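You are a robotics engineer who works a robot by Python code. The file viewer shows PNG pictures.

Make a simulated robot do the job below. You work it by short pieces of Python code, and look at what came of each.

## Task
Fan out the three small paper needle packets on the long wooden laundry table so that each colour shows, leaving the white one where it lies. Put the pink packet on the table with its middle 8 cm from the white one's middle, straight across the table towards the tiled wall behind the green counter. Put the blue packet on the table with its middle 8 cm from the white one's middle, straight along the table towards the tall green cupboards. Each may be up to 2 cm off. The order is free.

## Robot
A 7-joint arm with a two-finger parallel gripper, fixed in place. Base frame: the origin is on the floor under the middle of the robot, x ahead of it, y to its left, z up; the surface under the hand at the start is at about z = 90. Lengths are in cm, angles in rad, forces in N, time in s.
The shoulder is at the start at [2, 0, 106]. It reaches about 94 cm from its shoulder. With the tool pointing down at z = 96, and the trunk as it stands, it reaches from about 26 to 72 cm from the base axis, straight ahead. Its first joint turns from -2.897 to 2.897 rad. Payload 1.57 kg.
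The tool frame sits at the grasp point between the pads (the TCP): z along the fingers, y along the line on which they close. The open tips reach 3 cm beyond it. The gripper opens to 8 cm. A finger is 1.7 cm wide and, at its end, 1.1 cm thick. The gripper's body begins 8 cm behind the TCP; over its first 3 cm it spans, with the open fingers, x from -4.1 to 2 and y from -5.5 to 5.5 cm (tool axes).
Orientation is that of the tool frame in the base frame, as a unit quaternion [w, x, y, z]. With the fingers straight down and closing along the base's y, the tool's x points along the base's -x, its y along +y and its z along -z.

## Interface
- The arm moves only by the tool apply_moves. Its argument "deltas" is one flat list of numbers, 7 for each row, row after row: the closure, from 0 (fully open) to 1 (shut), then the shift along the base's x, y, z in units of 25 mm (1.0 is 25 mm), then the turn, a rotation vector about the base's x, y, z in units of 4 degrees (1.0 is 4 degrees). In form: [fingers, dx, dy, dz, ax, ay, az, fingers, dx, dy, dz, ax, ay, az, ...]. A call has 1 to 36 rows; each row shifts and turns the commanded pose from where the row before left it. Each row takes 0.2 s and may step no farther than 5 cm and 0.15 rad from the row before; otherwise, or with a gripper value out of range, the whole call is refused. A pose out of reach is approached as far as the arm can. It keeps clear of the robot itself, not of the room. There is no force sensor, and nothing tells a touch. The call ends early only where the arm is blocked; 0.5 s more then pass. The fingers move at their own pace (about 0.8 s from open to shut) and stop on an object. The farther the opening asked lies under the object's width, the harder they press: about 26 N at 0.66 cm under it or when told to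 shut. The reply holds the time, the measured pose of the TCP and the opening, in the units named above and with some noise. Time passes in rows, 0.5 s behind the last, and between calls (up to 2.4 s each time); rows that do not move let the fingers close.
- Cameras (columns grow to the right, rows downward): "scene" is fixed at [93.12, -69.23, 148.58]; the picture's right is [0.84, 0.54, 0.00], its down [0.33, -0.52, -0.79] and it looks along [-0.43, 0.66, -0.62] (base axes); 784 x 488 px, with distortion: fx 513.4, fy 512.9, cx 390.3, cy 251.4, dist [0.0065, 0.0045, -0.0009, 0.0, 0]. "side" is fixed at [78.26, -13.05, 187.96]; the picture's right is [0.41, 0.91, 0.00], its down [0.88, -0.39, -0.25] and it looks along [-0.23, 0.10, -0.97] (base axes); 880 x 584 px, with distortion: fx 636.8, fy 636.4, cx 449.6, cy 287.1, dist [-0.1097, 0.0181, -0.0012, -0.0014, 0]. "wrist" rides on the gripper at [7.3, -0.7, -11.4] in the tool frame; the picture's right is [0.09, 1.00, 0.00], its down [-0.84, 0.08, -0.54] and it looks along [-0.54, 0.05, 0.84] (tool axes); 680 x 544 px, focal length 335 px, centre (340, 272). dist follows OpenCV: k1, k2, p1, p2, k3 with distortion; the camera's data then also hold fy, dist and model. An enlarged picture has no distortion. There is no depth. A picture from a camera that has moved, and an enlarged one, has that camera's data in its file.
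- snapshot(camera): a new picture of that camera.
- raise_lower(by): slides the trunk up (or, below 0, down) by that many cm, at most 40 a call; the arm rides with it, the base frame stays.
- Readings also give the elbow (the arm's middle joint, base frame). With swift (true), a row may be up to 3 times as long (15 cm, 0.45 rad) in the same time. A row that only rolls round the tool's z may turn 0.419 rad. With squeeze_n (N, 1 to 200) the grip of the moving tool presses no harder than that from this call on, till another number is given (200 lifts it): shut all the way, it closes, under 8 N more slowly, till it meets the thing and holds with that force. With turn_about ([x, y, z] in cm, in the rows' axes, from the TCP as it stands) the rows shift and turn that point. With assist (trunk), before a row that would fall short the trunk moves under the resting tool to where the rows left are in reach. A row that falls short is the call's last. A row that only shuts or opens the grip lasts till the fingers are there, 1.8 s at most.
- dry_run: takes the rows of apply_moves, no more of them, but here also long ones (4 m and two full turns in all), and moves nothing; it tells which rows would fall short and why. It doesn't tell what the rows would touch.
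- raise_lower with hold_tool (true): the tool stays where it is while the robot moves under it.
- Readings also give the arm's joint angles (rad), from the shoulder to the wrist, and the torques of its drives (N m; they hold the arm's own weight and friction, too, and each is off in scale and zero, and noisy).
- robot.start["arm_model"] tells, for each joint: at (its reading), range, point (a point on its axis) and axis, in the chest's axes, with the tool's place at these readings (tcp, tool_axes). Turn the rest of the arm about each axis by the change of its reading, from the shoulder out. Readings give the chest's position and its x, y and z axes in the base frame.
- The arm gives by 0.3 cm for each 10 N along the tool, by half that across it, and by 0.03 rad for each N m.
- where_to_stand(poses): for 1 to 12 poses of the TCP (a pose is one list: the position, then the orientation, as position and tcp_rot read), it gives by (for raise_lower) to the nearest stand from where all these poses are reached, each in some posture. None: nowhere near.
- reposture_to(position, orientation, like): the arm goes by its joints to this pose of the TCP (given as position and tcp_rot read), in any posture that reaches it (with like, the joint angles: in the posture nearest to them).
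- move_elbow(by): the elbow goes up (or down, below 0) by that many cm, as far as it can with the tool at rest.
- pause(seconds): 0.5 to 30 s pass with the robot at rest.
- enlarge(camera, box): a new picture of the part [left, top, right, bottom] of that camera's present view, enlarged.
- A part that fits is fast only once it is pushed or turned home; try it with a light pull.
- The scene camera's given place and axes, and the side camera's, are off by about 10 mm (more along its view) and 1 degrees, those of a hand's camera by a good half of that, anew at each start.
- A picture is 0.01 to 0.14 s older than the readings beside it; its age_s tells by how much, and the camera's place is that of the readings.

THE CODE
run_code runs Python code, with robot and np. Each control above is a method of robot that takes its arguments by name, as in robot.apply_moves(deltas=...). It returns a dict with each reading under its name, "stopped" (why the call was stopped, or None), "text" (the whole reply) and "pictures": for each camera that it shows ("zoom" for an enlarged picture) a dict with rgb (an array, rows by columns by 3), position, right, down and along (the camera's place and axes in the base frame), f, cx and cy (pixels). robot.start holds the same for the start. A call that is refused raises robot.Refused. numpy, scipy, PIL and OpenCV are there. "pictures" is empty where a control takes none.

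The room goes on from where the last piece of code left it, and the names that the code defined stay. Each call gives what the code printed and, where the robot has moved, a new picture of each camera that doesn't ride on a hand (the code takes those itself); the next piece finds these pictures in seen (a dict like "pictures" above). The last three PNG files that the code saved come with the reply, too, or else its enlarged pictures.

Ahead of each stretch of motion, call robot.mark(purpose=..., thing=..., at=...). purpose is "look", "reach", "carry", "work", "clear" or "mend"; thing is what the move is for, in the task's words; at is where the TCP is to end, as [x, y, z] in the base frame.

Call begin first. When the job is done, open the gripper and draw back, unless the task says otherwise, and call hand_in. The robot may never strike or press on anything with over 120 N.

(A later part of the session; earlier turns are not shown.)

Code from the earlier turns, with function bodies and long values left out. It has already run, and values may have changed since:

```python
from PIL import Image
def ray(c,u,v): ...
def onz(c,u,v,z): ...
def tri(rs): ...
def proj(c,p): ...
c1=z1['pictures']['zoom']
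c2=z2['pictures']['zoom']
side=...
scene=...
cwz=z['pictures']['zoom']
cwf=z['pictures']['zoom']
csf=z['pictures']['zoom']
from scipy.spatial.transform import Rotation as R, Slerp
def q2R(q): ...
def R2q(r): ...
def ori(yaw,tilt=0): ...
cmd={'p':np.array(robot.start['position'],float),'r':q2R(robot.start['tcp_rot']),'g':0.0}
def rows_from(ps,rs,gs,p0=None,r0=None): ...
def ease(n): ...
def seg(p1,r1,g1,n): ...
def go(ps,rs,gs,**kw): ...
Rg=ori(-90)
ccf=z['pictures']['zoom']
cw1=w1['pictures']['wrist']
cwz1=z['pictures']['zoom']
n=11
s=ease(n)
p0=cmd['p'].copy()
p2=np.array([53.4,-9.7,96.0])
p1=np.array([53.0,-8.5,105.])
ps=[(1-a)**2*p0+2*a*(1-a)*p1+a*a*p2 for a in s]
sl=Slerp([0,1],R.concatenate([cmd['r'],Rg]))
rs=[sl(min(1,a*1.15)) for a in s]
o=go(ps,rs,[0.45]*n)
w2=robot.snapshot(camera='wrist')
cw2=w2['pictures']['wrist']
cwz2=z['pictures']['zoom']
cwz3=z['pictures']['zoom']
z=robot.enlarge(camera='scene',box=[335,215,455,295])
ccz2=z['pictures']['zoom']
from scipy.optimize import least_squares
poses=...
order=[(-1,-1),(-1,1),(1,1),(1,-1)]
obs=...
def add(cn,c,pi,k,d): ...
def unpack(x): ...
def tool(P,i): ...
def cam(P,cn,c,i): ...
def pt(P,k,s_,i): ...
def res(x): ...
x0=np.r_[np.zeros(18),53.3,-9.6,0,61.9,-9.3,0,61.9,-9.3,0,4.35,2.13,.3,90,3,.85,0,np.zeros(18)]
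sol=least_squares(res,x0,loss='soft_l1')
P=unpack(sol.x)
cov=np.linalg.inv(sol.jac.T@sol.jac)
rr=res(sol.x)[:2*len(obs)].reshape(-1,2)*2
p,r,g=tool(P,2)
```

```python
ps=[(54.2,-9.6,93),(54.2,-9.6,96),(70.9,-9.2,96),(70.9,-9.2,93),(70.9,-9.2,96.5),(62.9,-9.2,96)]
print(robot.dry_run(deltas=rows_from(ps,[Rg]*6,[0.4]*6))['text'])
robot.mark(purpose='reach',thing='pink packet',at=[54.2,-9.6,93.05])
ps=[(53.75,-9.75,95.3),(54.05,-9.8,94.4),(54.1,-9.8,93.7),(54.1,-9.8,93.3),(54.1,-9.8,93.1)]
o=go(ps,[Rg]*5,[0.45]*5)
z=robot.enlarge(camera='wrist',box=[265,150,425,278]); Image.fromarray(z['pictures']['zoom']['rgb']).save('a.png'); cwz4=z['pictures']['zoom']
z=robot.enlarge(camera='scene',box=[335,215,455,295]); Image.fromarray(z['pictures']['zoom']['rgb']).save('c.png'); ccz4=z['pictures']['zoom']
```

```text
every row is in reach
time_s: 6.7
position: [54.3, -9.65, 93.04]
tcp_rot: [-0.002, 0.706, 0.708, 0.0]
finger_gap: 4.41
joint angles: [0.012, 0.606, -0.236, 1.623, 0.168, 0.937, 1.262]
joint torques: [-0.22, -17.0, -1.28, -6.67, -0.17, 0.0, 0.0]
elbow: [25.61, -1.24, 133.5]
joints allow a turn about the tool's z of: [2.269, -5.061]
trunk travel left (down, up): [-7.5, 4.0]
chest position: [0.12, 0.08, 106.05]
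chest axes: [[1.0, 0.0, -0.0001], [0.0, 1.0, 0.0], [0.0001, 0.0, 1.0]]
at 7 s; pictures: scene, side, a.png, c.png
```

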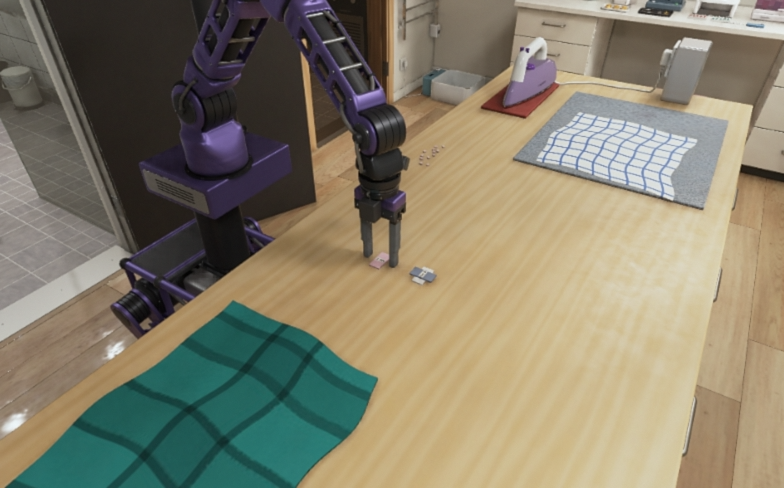

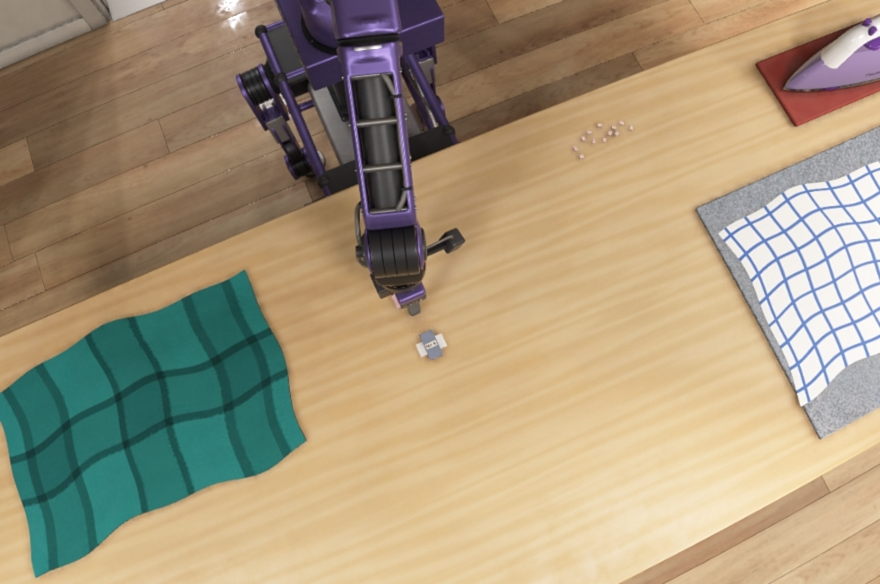

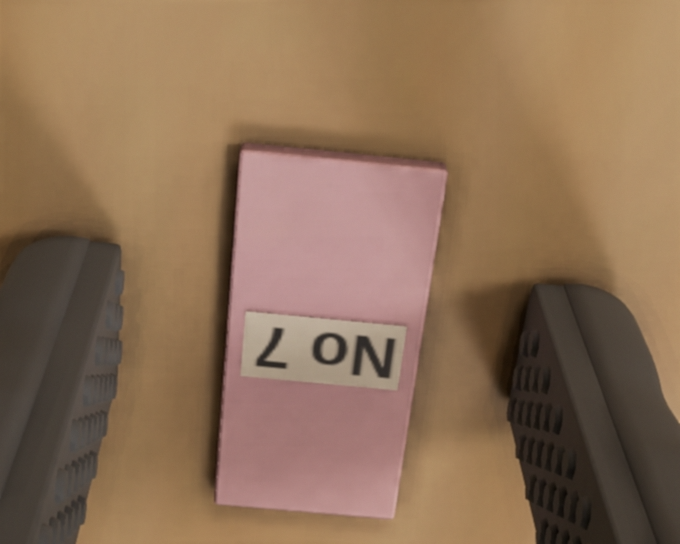

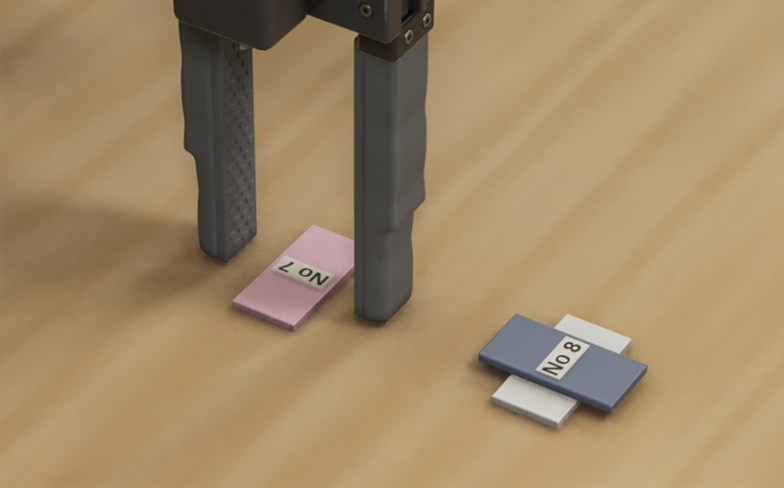

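```python
poses.append((np.array(o['position'],float),q2R(o['tcp_rot']),4.41))
add('wrist',cwz4,3,'pink',{(-1,1):(241,149),(1,1):(447,169),(1,-1):(394,517),(-1,-1):(217,504)})
add('scene',ccz4,3,'f',{(-1,-1):(226,263),(1,-1):(256,235),(-1,1):(355,315)})
sol=least_squares(res,np.r_[sol.x,np.zeros(6)],loss='soft_l1'); P=unpack(sol.x)
for k in ('pink','blue','white','t','zt','tip','dp'): print(k,P[k])
p,r,g=tool(P,3); print('tip clearance',p[2]-P['tip']-P['zt'], res(sol.x)[2*len(obs)-14:2*len(obs)]*2)
```

```text
pink [54.273 -9.685  0.007]
blue [62.943 -9.278  0.006]
white [62.937 -9.264  0.006]
t 0.2866081611781561
zt 89.89877689972707
tip 2.9915859623845025
dp [[ 0.031 -0.006 -0.001 -0.    -0.     0.003]
 [ 0.001  0.011  0.001  0.001 -0.001 -0.   ]
 [-0.    -0.039 -0.045  0.     0.001  0.   ]
 [-0.037  0.037  0.046  0.     0.    -0.   ]]
tip clearance 0.19605040662277418 [ 0.218  0.052 -0.39  -0.165  0.318  0.98  -0.487 -0.851  0.295  0.375
 -0.163  0.81  -0.556  0.42 ]
at 7 s; pictures: none, as the robot has not moved
```

```python
robot.mark(purpose='reach',thing='pink packet',at=[54.3,-9.65,92.92])
pz=(54.1,-9.8,92.97)
o=go([pz,pz],[Rg]*2,[0.55,1.0],squeeze_n=10)
z=robot.enlarge(camera='wrist',box=[265,150,425,278]); Image.fromarray(z['pictures']['zoom']['rgb']).save('a.png')
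z=robot.enlarge(camera='scene',box=[335,215,455,295]); Image.fromarray(z['pictures']['zoom']['rgb']).save('c.png')
```

```text
time_s: 8.4
position: [54.25, -9.72, 92.99]
tcp_rot: [-0.002, 0.706, 0.708, 0.0]
finger_gap: 2.14
joint angles: [0.012, 0.607, -0.236, 1.623, 0.169, 0.935, 1.26]
joint torques: [-0.42, -17.06, -1.38, -6.34, -0.2, 0.04, 0.02]
elbow: [25.61, -1.24, 133.5]
joints allow a turn about the tool's z of: [2.269, -5.061]
trunk travel left (down, up): [-7.5, 4.0]
chest position: [0.11, 0.08, 106.05]
chest axes: [[1.0, 0.0, 0.0], [0.0, 1.0, 0.0], [0.0, 0.0, 1.0]]
at 8 s; pictures: scene, side, a.png, c.png
```

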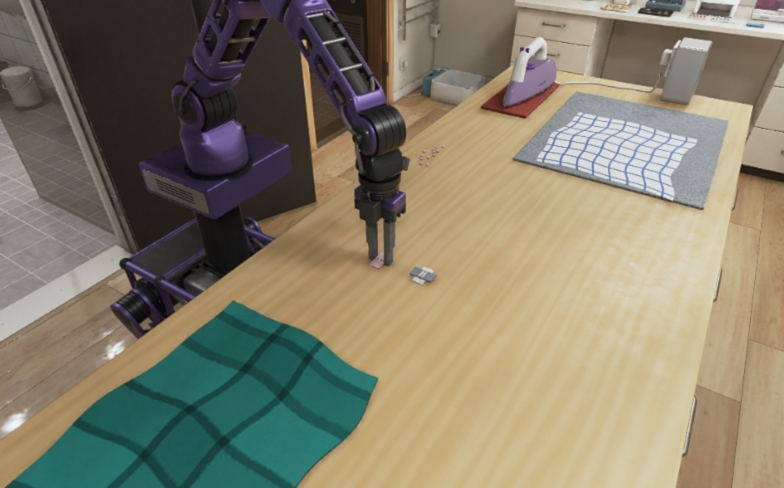

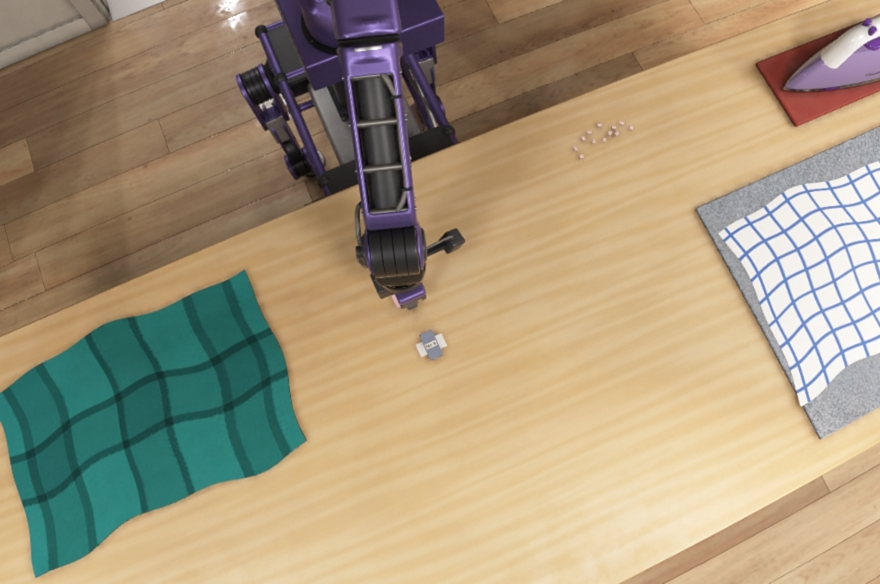

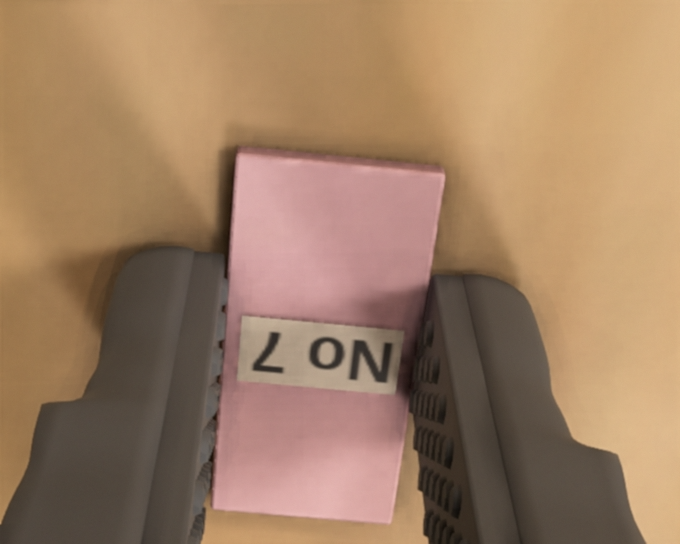

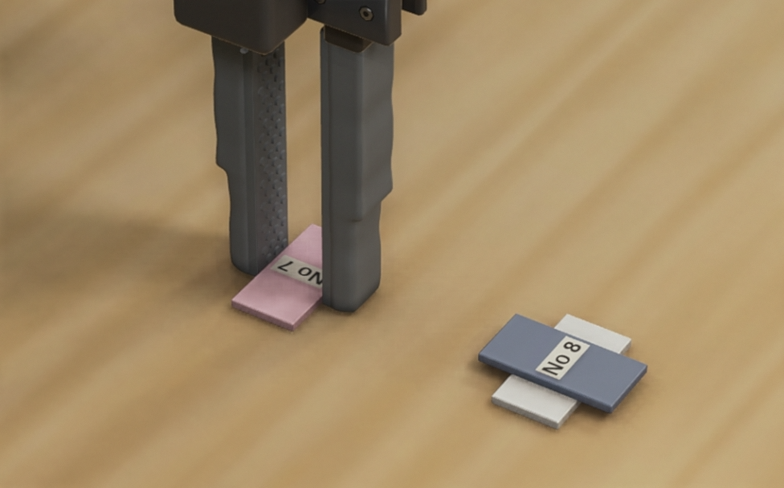

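```python
def arc(p0,p1,h,n):
    p0=np.array(p0,float);p1=np.array(p1,float)
    c=[p0,p0+[0,0,h*4/3],p1+[0,0,h*4/3],p1]
    t=np.arange(1,n+1)/n; s=0.25*t+0.75*(0.5-0.5*np.cos(np.pi*t))
    return [(1-a)**3*c[0]+3*a*(1-a)**2*c[1]+3*a*a*(1-a)*c[2]+a**3*c[3] for a in s]
robot.mark(purpose='carry',thing='pink packet',at=[70.9,-9.3,93.05])
ps=arc(cmd['p'],(70.78,-9.38,93.3),3.6,13)+[np.array([70.78,-9.38,93.1])]
o=go(ps,[Rg]*len(ps),[1.0]*len(ps))
w3=robot.snapshot(camera='wrist'); Image.fromarray(w3['pictures']['wrist']['rgb']).save('w.png')
z=robot.enlarge(camera='wrist',box=[265,150,425,278]); Image.fromarray(z['pictures']['zoom']['rgb']).save('a.png'); cwz5=z['pictures']['zoom']
z=robot.enlarge(camera='scene',box=[395,240,515,320]); Image.fromarray(z['pictures']['zoom']['rgb']).save('c.png'); ccz5=z['pictures']['zoom']
```

```text
time_s: 11.7
position: [70.95, -9.27, 93.16]
tcp_rot: [-0.002, 0.706, 0.708, 0.0]
finger_gap: 2.14
joint angles: [0.077, 1.171, -0.215, 0.545, 0.201, 1.442, 1.381]
joint torques: [-0.03, -23.71, -1.11, -7.55, -0.23, 0.09, 0.06]
elbow: [36.21, -3.32, 117.16]
joints allow a turn about the tool's z of: [1.745, -4.538]
trunk travel left (down, up): [-7.5, 4.0]
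chest position: [0.11, 0.08, 106.05]
chest axes: [[1.0, 0.0, 0.0], [0.0, 1.0, 0.0], [0.0, 0.0, 1.0]]
at 12 s; pictures: scene, side, w.png, a.png, c.png
```

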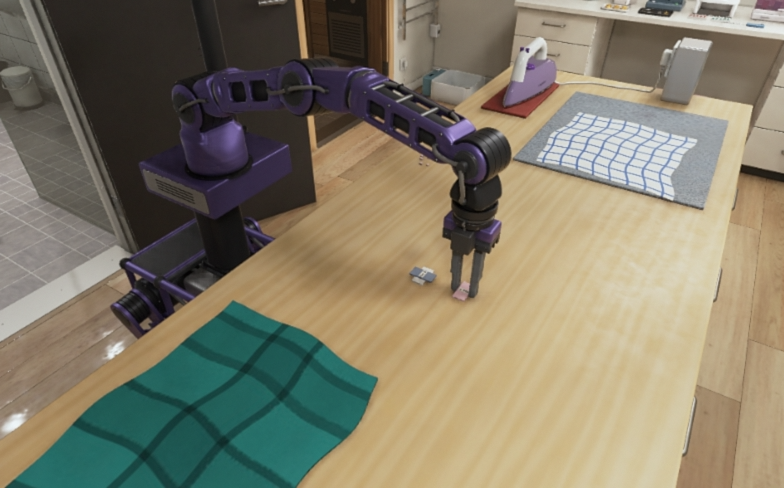

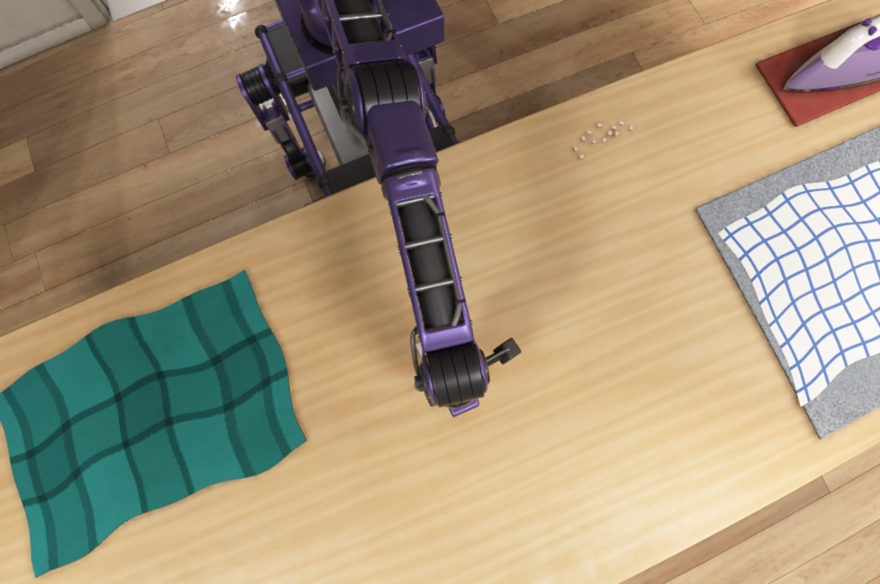

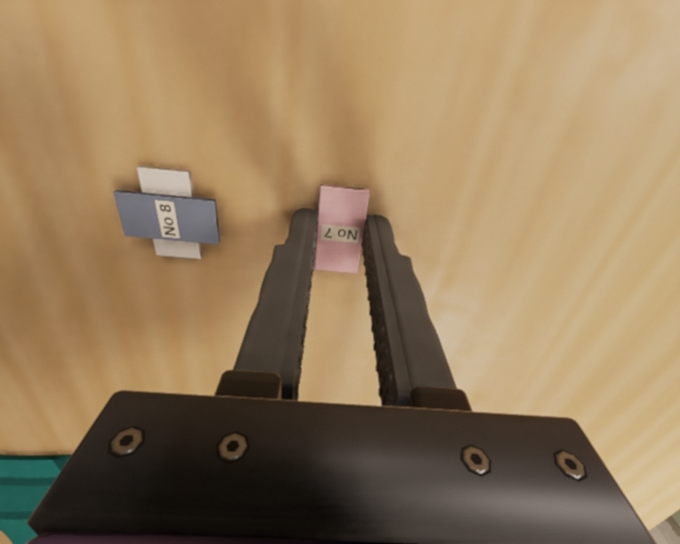

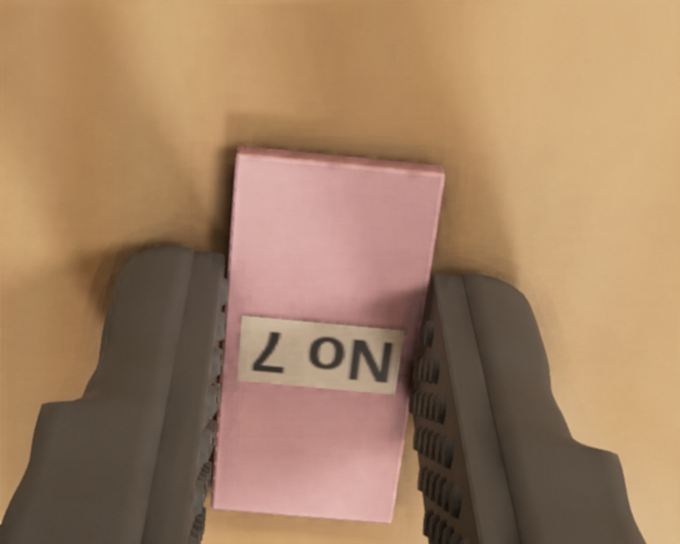

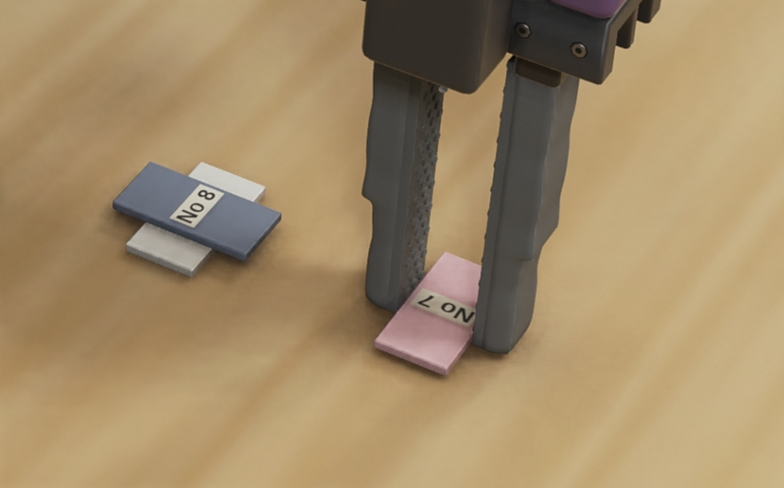

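```python
robot.mark(purpose='carry',thing='pink packet',at=[70.9,-9.3,93.0])
pz=(70.78,-9.38,92.94)
o=go([pz],[Rg],[1.0])
robot.mark(purpose='clear',thing='pink packet',at=[70.9,-9.3,93.0])
o=go([pz],[Rg],[0.5])
robot.mark(purpose='reach',thing='blue packet',at=[62.93,-9.27,93.27])
ps=arc(cmd['p'],(62.78,-9.38,93.5),3.0,10)+[np.array([62.78,-9.38,93.28])]
gs=[0.5,0.4,0.3]+[0.2]*8
o=go(ps,[Rg]*len(ps),gs)
z=robot.enlarge(camera='wrist',box=[240,140,440,300]); Image.fromarray(z['pictures']['zoom']['rgb']).save('a.png'); cwz6=z['pictures']['zoom']
z=robot.enlarge(camera='scene',box=[380,235,500,315]); Image.fromarray(z['pictures']['zoom']['rgb']).save('c.png'); ccz6=z['pictures']['zoom']
```

```text
time_s: 12.2
position: [70.97, -9.27, 93.08]
tcp_rot: [-0.002, 0.706, 0.708, 0.0]
finger_gap: 2.14
joint angles: [0.077, 1.171, -0.215, 0.546, 0.201, 1.44, 1.381]
joint torques: [-0.74, -23.93, -1.04, -7.07, -0.2, -0.08, 0.01]
elbow: [36.52, -3.35, 116.88]
joints allow a turn about the tool's z of: [1.745, -4.538]
trunk travel left (down, up): [-7.5, 4.0]
chest position: [0.11, 0.08, 106.05]
chest axes: [[1.0, 0.0, 0.0], [0.0, 1.0, 0.0], [0.0, 0.0, 1.0]]
time_s: 12.8
position: [70.96, -9.27, 93.07]
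tcp_rot: [-0.002, 0.706, 0.708, 0.0]
finger_gap: 4.04
joint angles: [0.077, 1.171, -0.215, 0.548, 0.201, 1.438, 1.381]
joint torques: [-0.47, -23.42, -0.99, -7.47, -0.19, 0.04, 0.02]
elbow: [36.42, -3.29, 117.06]
joints allow a turn about the tool's z of: [1.745, -4.538]
trunk travel left (down, up): [-7.5, 4.0]
chest position: [0.11, 0.08, 106.05]
chest axes: [[1.0, 0.0, 0.0], [0.0, 1.0, 0.0], [0.0, 0.0, 1.0]]
time_s: 15.5
position: [63.04, -9.25, 93.29]
tcp_rot: [-0.002, 0.707, 0.708, 0.001]
finger_gap: 6.43
joint angles: [0.023, 0.827, -0.227, 1.21, 0.188, 1.126, 1.309]
joint torques: [-0.39, -20.26, -1.42, -7.4, -0.14, -0.05, 0.05]
elbow: [30.78, -1.86, 127.62]
joints allow a turn about the tool's z of: [1.92, -4.887]
trunk travel left (down, up): [-7.5, 4.0]
chest position: [0.11, 0.08, 106.05]
chest axes: [[1.0, 0.0, 0.0], [0.0, 1.0, 0.0], [0.0, 0.0, 1.0]]
at 15 s; pictures: scene, side, a.png, c.png
```

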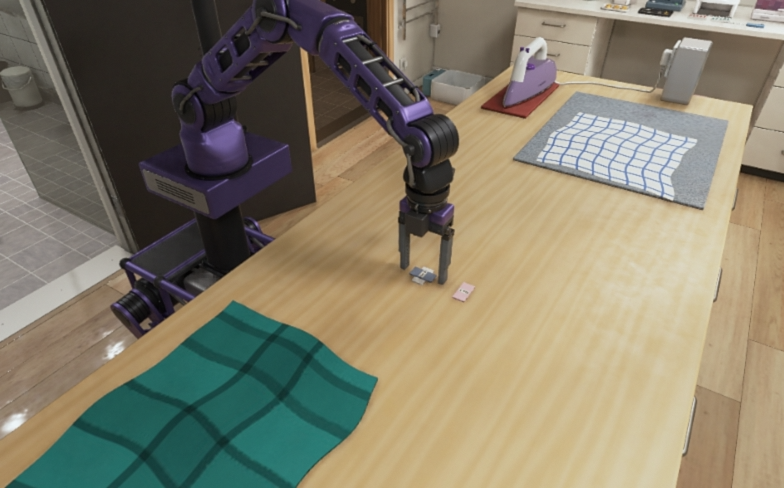

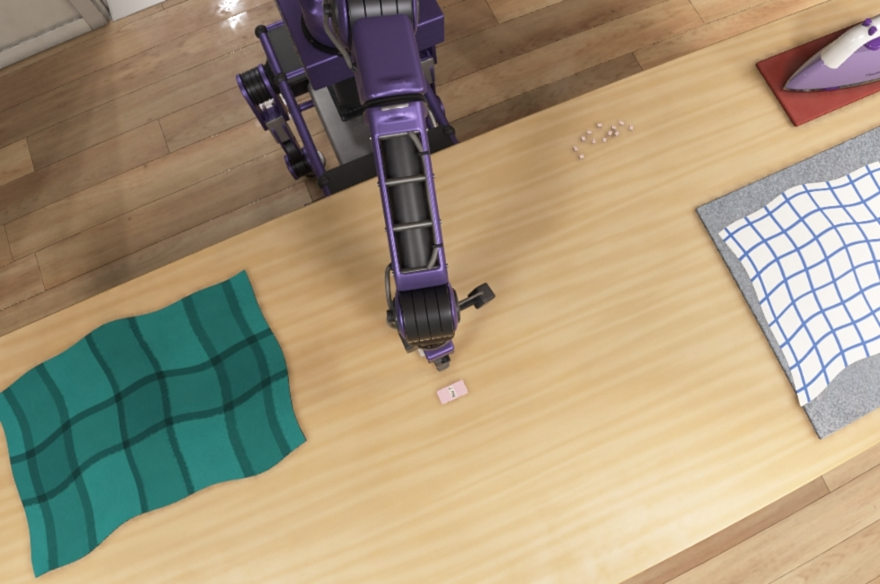

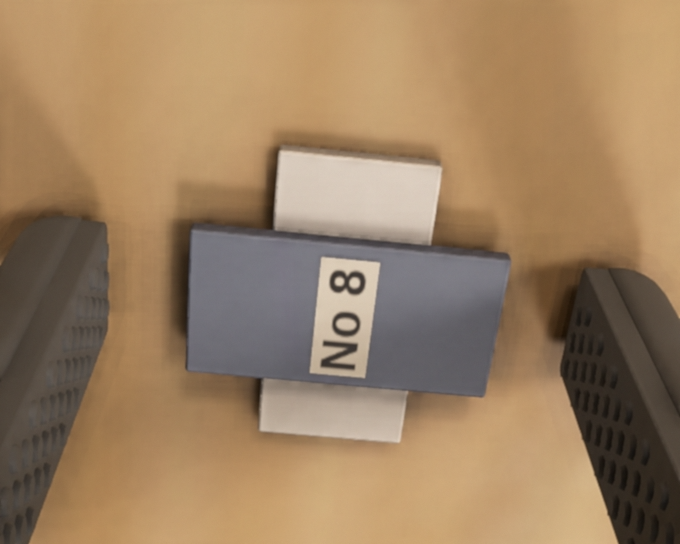

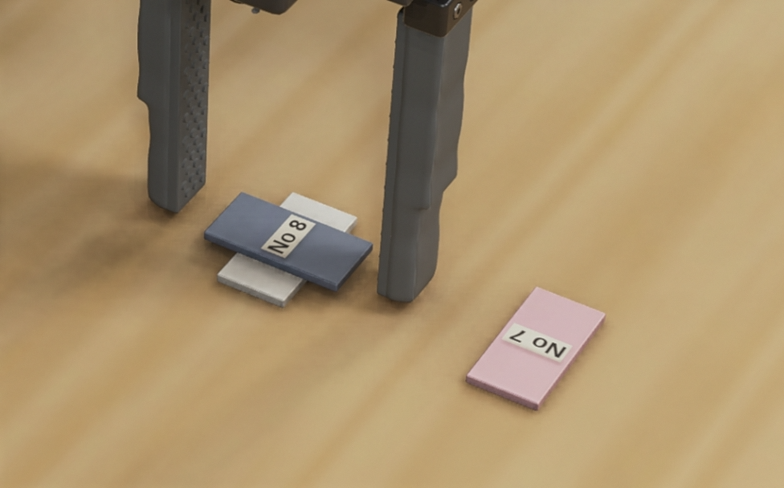

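```python
poses.append((np.array(o['position'],float),q2R(o['tcp_rot']),6.43))
add('wrist',cwz6,4,'blue',{(-1,1):(192,230),(1,1):(510,260),(1,-1):(485,396),(-1,-1):(187,370)})
add('wrist',cwz6,4,'white',{(-1,1):(279,150),(1,1):(441,165),(1,-1):(401,442),(-1,-1):(260,431)})
add('wrist',cwz6,4,'f',{(1,-1):(106,224),(1,1):(584,268)})
add('scene',ccz6,4,'f',{(-1,-1):(175,213),(1,-1):(205,183),(-1,1):(378,293)})
sol=least_squares(res,np.r_[sol.x,np.zeros(6)],loss='soft_l1'); P=unpack(sol.x)
for k in ('pink','blue','white','t','zt','tip','dp'): print(k,P[k])
p,r,g=tool(P,4); print('tips',p+r.apply([0,0,P['tip']]),'clearance',p[2]-P['tip']-P['zt'])
cs=cam(P,'scene',ccz6,0)
print('pink now',np.mean([onz(cs,*uv,P['zt']+P['t']) for uv in [(467,377),(537,287),(605,314),(536,404)]],0))
```

```text
pink [54.306 -9.736  0.006]
blue [62.994 -9.336  0.005]
white [62.99  -9.322  0.007]
t 0.2869640387609518
zt 89.8535826092289
tip 2.9976819602747957
dp [[ 0.045  0.002  0.001  0.    -0.     0.004]
 [ 0.003  0.009 -0.002  0.001 -0.001 -0.   ]
 [ 0.012 -0.073 -0.086 -0.     0.001  0.001]
 [-0.024  0.004  0.008  0.     0.    -0.   ]
 [-0.037  0.042  0.057  0.     0.    -0.   ]]
tips [62.998 -9.194 90.349] clearance 0.49578224638335655
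pink now [70.949 -9.309 90.141]
at 15 s; pictures: none, as the robot has not moved
```

```python
robot.mark(purpose='reach',thing='blue packet',at=[63.0,-9.3,93.15])
pz=(62.78,-9.42,93.11)
o=go([pz,pz],[Rg]*2,[0.28,1.0],squeeze_n=10)
z=robot.enlarge(camera='wrist',box=[240,140,440,300]); Image.fromarray(z['pictures']['zoom']['rgb']).save('a.png')
z=robot.enlarge(camera='scene',box=[380,235,500,315]); Image.fromarray(z['pictures']['zoom']['rgb']).save('c.png')
```

```text
time_s: 16.9
position: [62.99, -9.29, 93.25]
tcp_rot: [-0.002, 0.707, 0.708, 0.001]
finger_gap: 4.35
joint angles: [0.023, 0.827, -0.227, 1.215, 0.188, 1.122, 1.307]
joint torques: [-0.54, -19.97, -1.45, -7.25, -0.2, 0.01, 0.04]
elbow: [30.78, -1.86, 127.62]
joints allow a turn about the tool's z of: [1.92, -4.887]
trunk travel left (down, up): [-7.5, 4.0]
chest position: [0.11, 0.08, 106.05]
chest axes: [[1.0, 0.0, 0.0], [0.0, 1.0, 0.0], [0.0, 0.0, 1.0]]
at 17 s; pictures: scene, side, a.png, c.png
```

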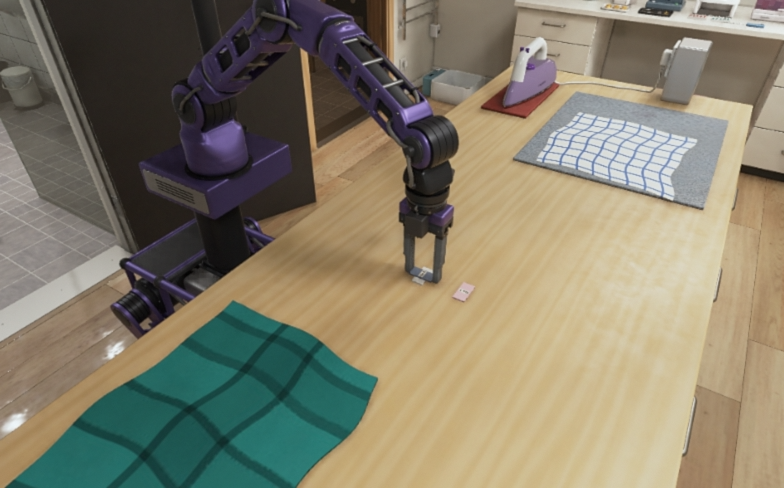

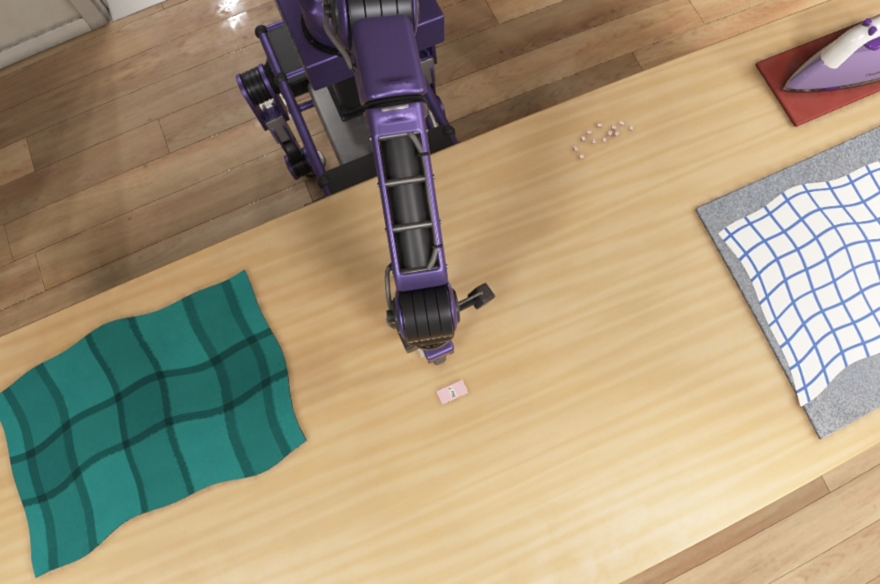

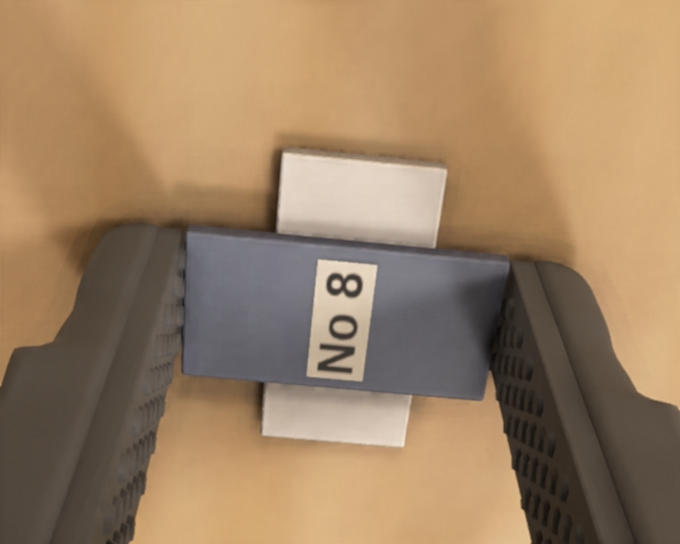

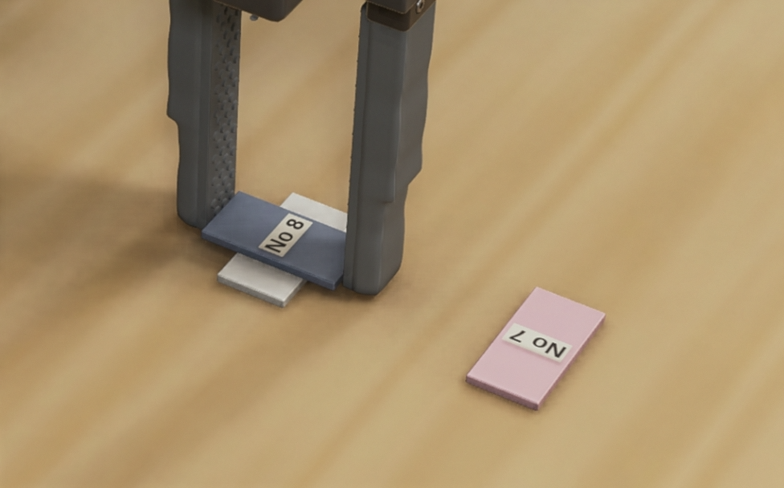

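```python
robot.mark(purpose='carry',thing='blue packet',at=[63.0,-17.3,92.95])
ps=arc(cmd['p'],(62.82,-17.45,93.1),2.3,10)+[np.array([62.82,-17.45,92.85])]
o=go(ps,[Rg]*len(ps),[1.0]*len(ps))
z=robot.enlarge(camera='wrist',box=[240,140,440,300]); Image.fromarray(z['pictures']['zoom']['rgb']).save('a.png')
z=robot.enlarge(camera='scene',box=[355,245,485,335]); Image.fromarray(z['pictures']['zoom']['rgb']).save('c.png'); ccz7=z['pictures']['zoom']
```

```text
time_s: 19.4
position: [62.94, -17.27, 92.97]
tcp_rot: [0.001, 0.706, 0.708, -0.001]
finger_gap: 4.34
joint angles: [0.155, 0.883, -0.234, 1.115, 0.194, 1.162, 1.187]
joint torques: [-0.46, -18.97, -1.53, -6.55, -0.27, 0.02, 0.06]
elbow: [31.58, -5.46, 126.15]
joints allow a turn about the tool's z of: [2.094, -4.712]
trunk travel left (down, up): [-7.5, 4.0]
chest position: [0.1, 0.08, 106.06]
chest axes: [[1.0, 0.0, 0.0002], [0.0, 1.0, 0.0], [-0.0002, 0.0, 1.0]]
at 19 s; pictures: scene, side, a.png, c.png
```

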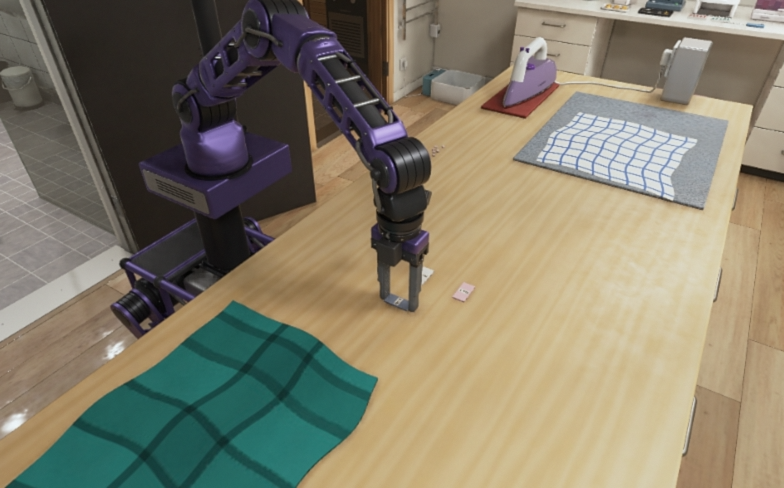

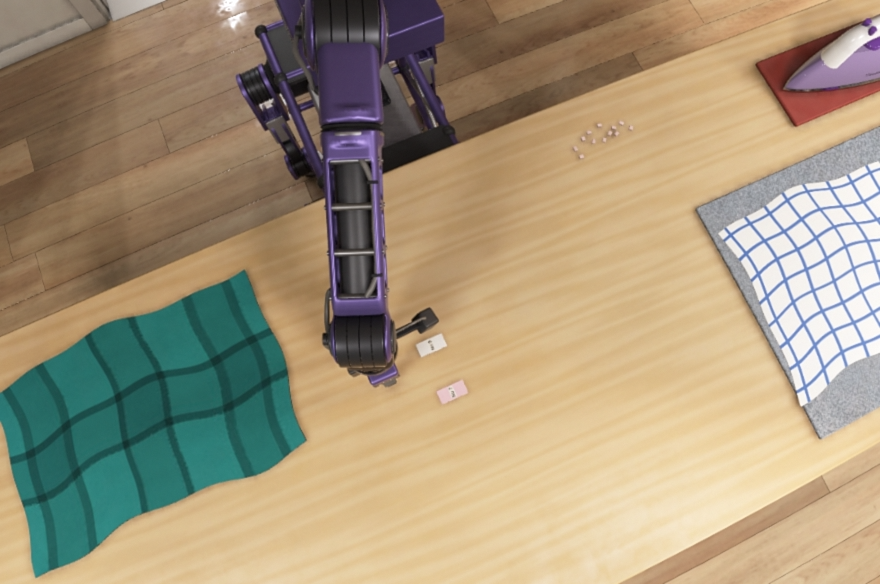

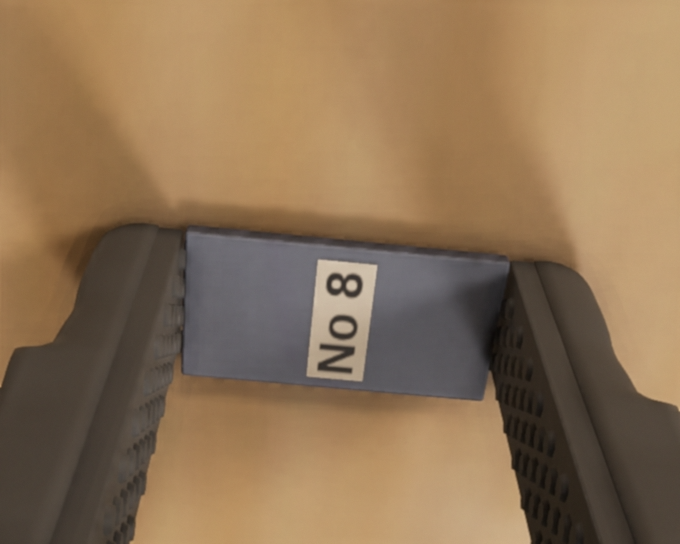

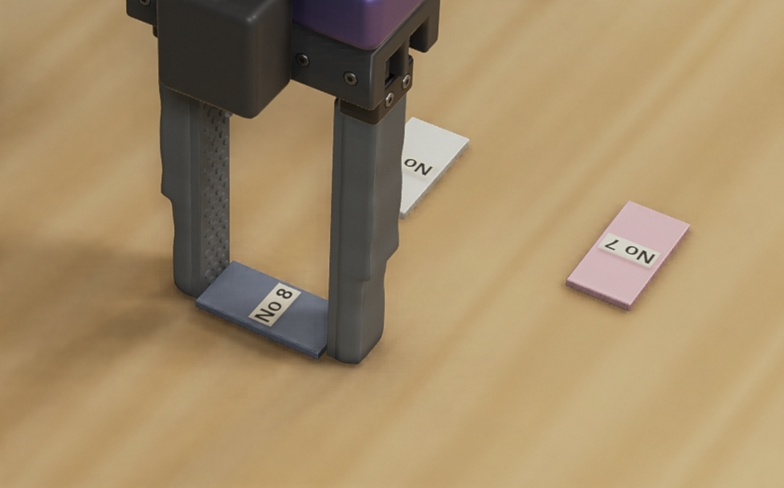

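```python
robot.mark(purpose='clear',thing='blue packet',at=[52,-17.3,109])
p0=cmd['p'].copy(); p1=p0+[0,0,11]; p2=np.array([52,-17.45,109.])
n=9; t=np.arange(1,n+1)/n; s=0.25*t+0.75*(0.5-0.5*np.cos(np.pi*t))
ps=[p0]+[(1-a)**2*p0+2*a*(1-a)*p1+a*a*p2 for a in s]
o=go(ps,[Rg]*len(ps),[0.22,0.15]+[0.0]*(n-1))
z=robot.enlarge(camera='side',box=[355,315,490,415]); Image.fromarray(z['pictures']['zoom']['rgb']).save('a.png'); cs8=z['pictures']['zoom']
z=robot.enlarge(camera='scene',box=[370,250,490,325]); Image.fromarray(z['pictures']['zoom']['rgb']).save('c.png'); cc8=z['pictures']['zoom']
```

```text
time_s: 22.0
position: [51.96, -17.28, 108.91]
tcp_rot: [0.001, 0.706, 0.708, -0.001]
finger_gap: 8.02
joint angles: [0.131, 0.442, -0.284, 1.41, 0.124, 1.307, 1.145]
joint torques: [-0.69, -14.77, -1.35, -7.56, -0.25, 0.07, 0.06]
elbow: [19.95, -3.42, 137.04]
joints allow a turn about the tool's z of: [2.443, -4.887]
trunk travel left (down, up): [-7.5, 4.0]
chest position: [0.1, 0.08, 106.05]
chest axes: [[1.0, 0.0, 0.0002], [0.0, 1.0, -0.0001], [-0.0002, 0.0001, 1.0]]
at 22 s; pictures: scene, side, a.png, c.png
```

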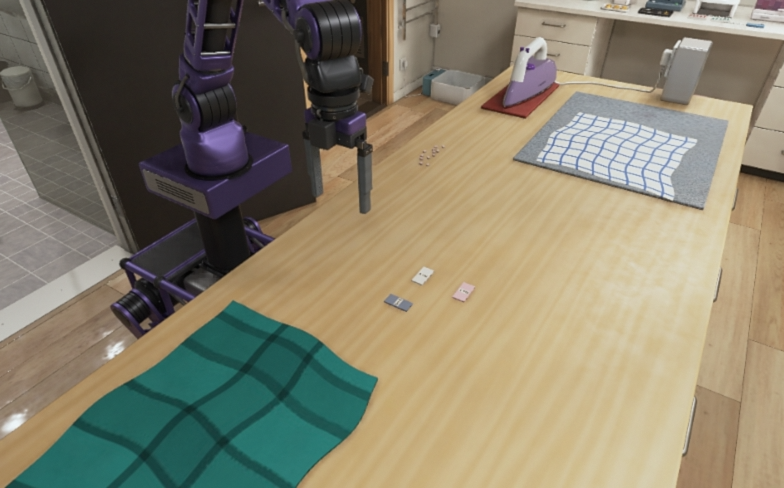

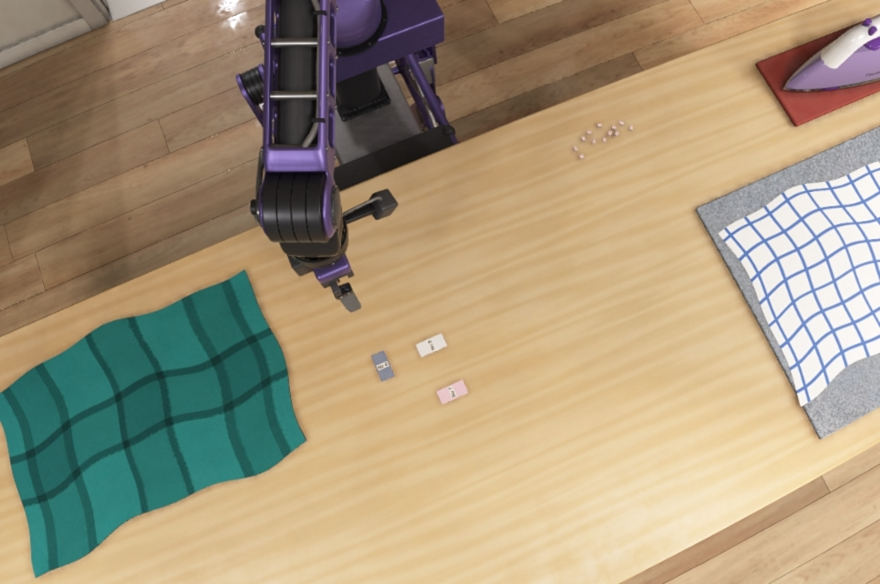

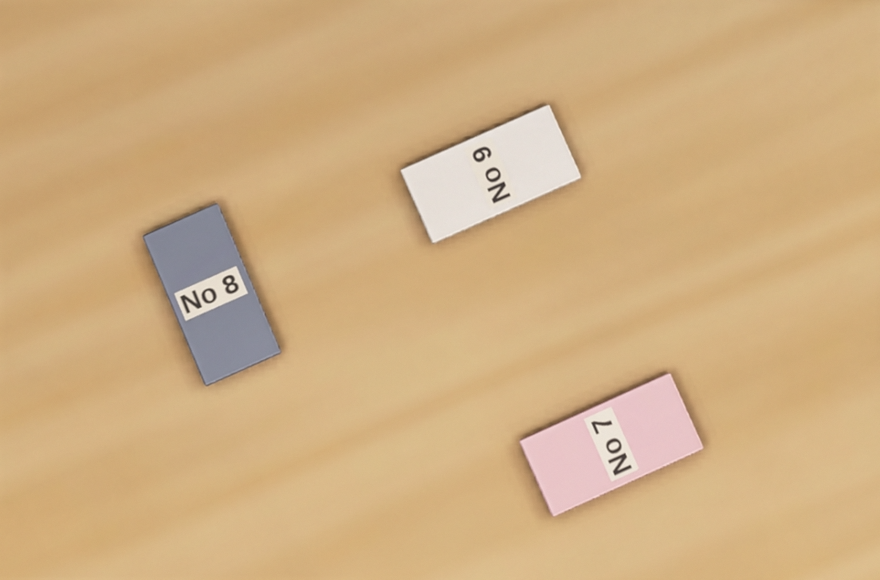

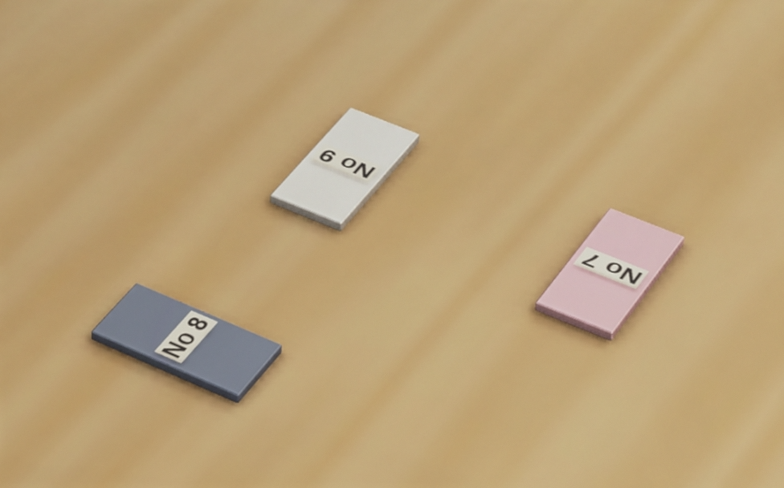

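```python
cs=cam(P,'side',cs8,0); zt=P['zt']+P['t']
m={k:np.mean([onz(cs,*uv,zt) for uv in v],0) for k,v in dict(white=[(401,170),(549,105),(581,177),(433,243)],blue=[(143,236),(217,204),(281,352),(206,385)],pink=[(520,440),(670,373),(703,447),(553,516)]).items()}
print(m,'white moved',m['white'][:2]-P['white'][:2]); print('pink',m['pink']-m['white'],'blue',m['blue']-m['white'])
```

```text
{'white': array([63.004, -9.326, 90.141]), 'blue': array([ 62.962, -17.443,  90.141]), 'pink': array([70.905, -9.278, 90.141])} white moved [ 0.014 -0.003]
pink [7.9   0.047 0.   ] blue [-0.042 -8.117  0.   ]
at 22 s; pictures: none, as the robot has not moved
```

Request:
hand_in()

```text
Handed in.
```

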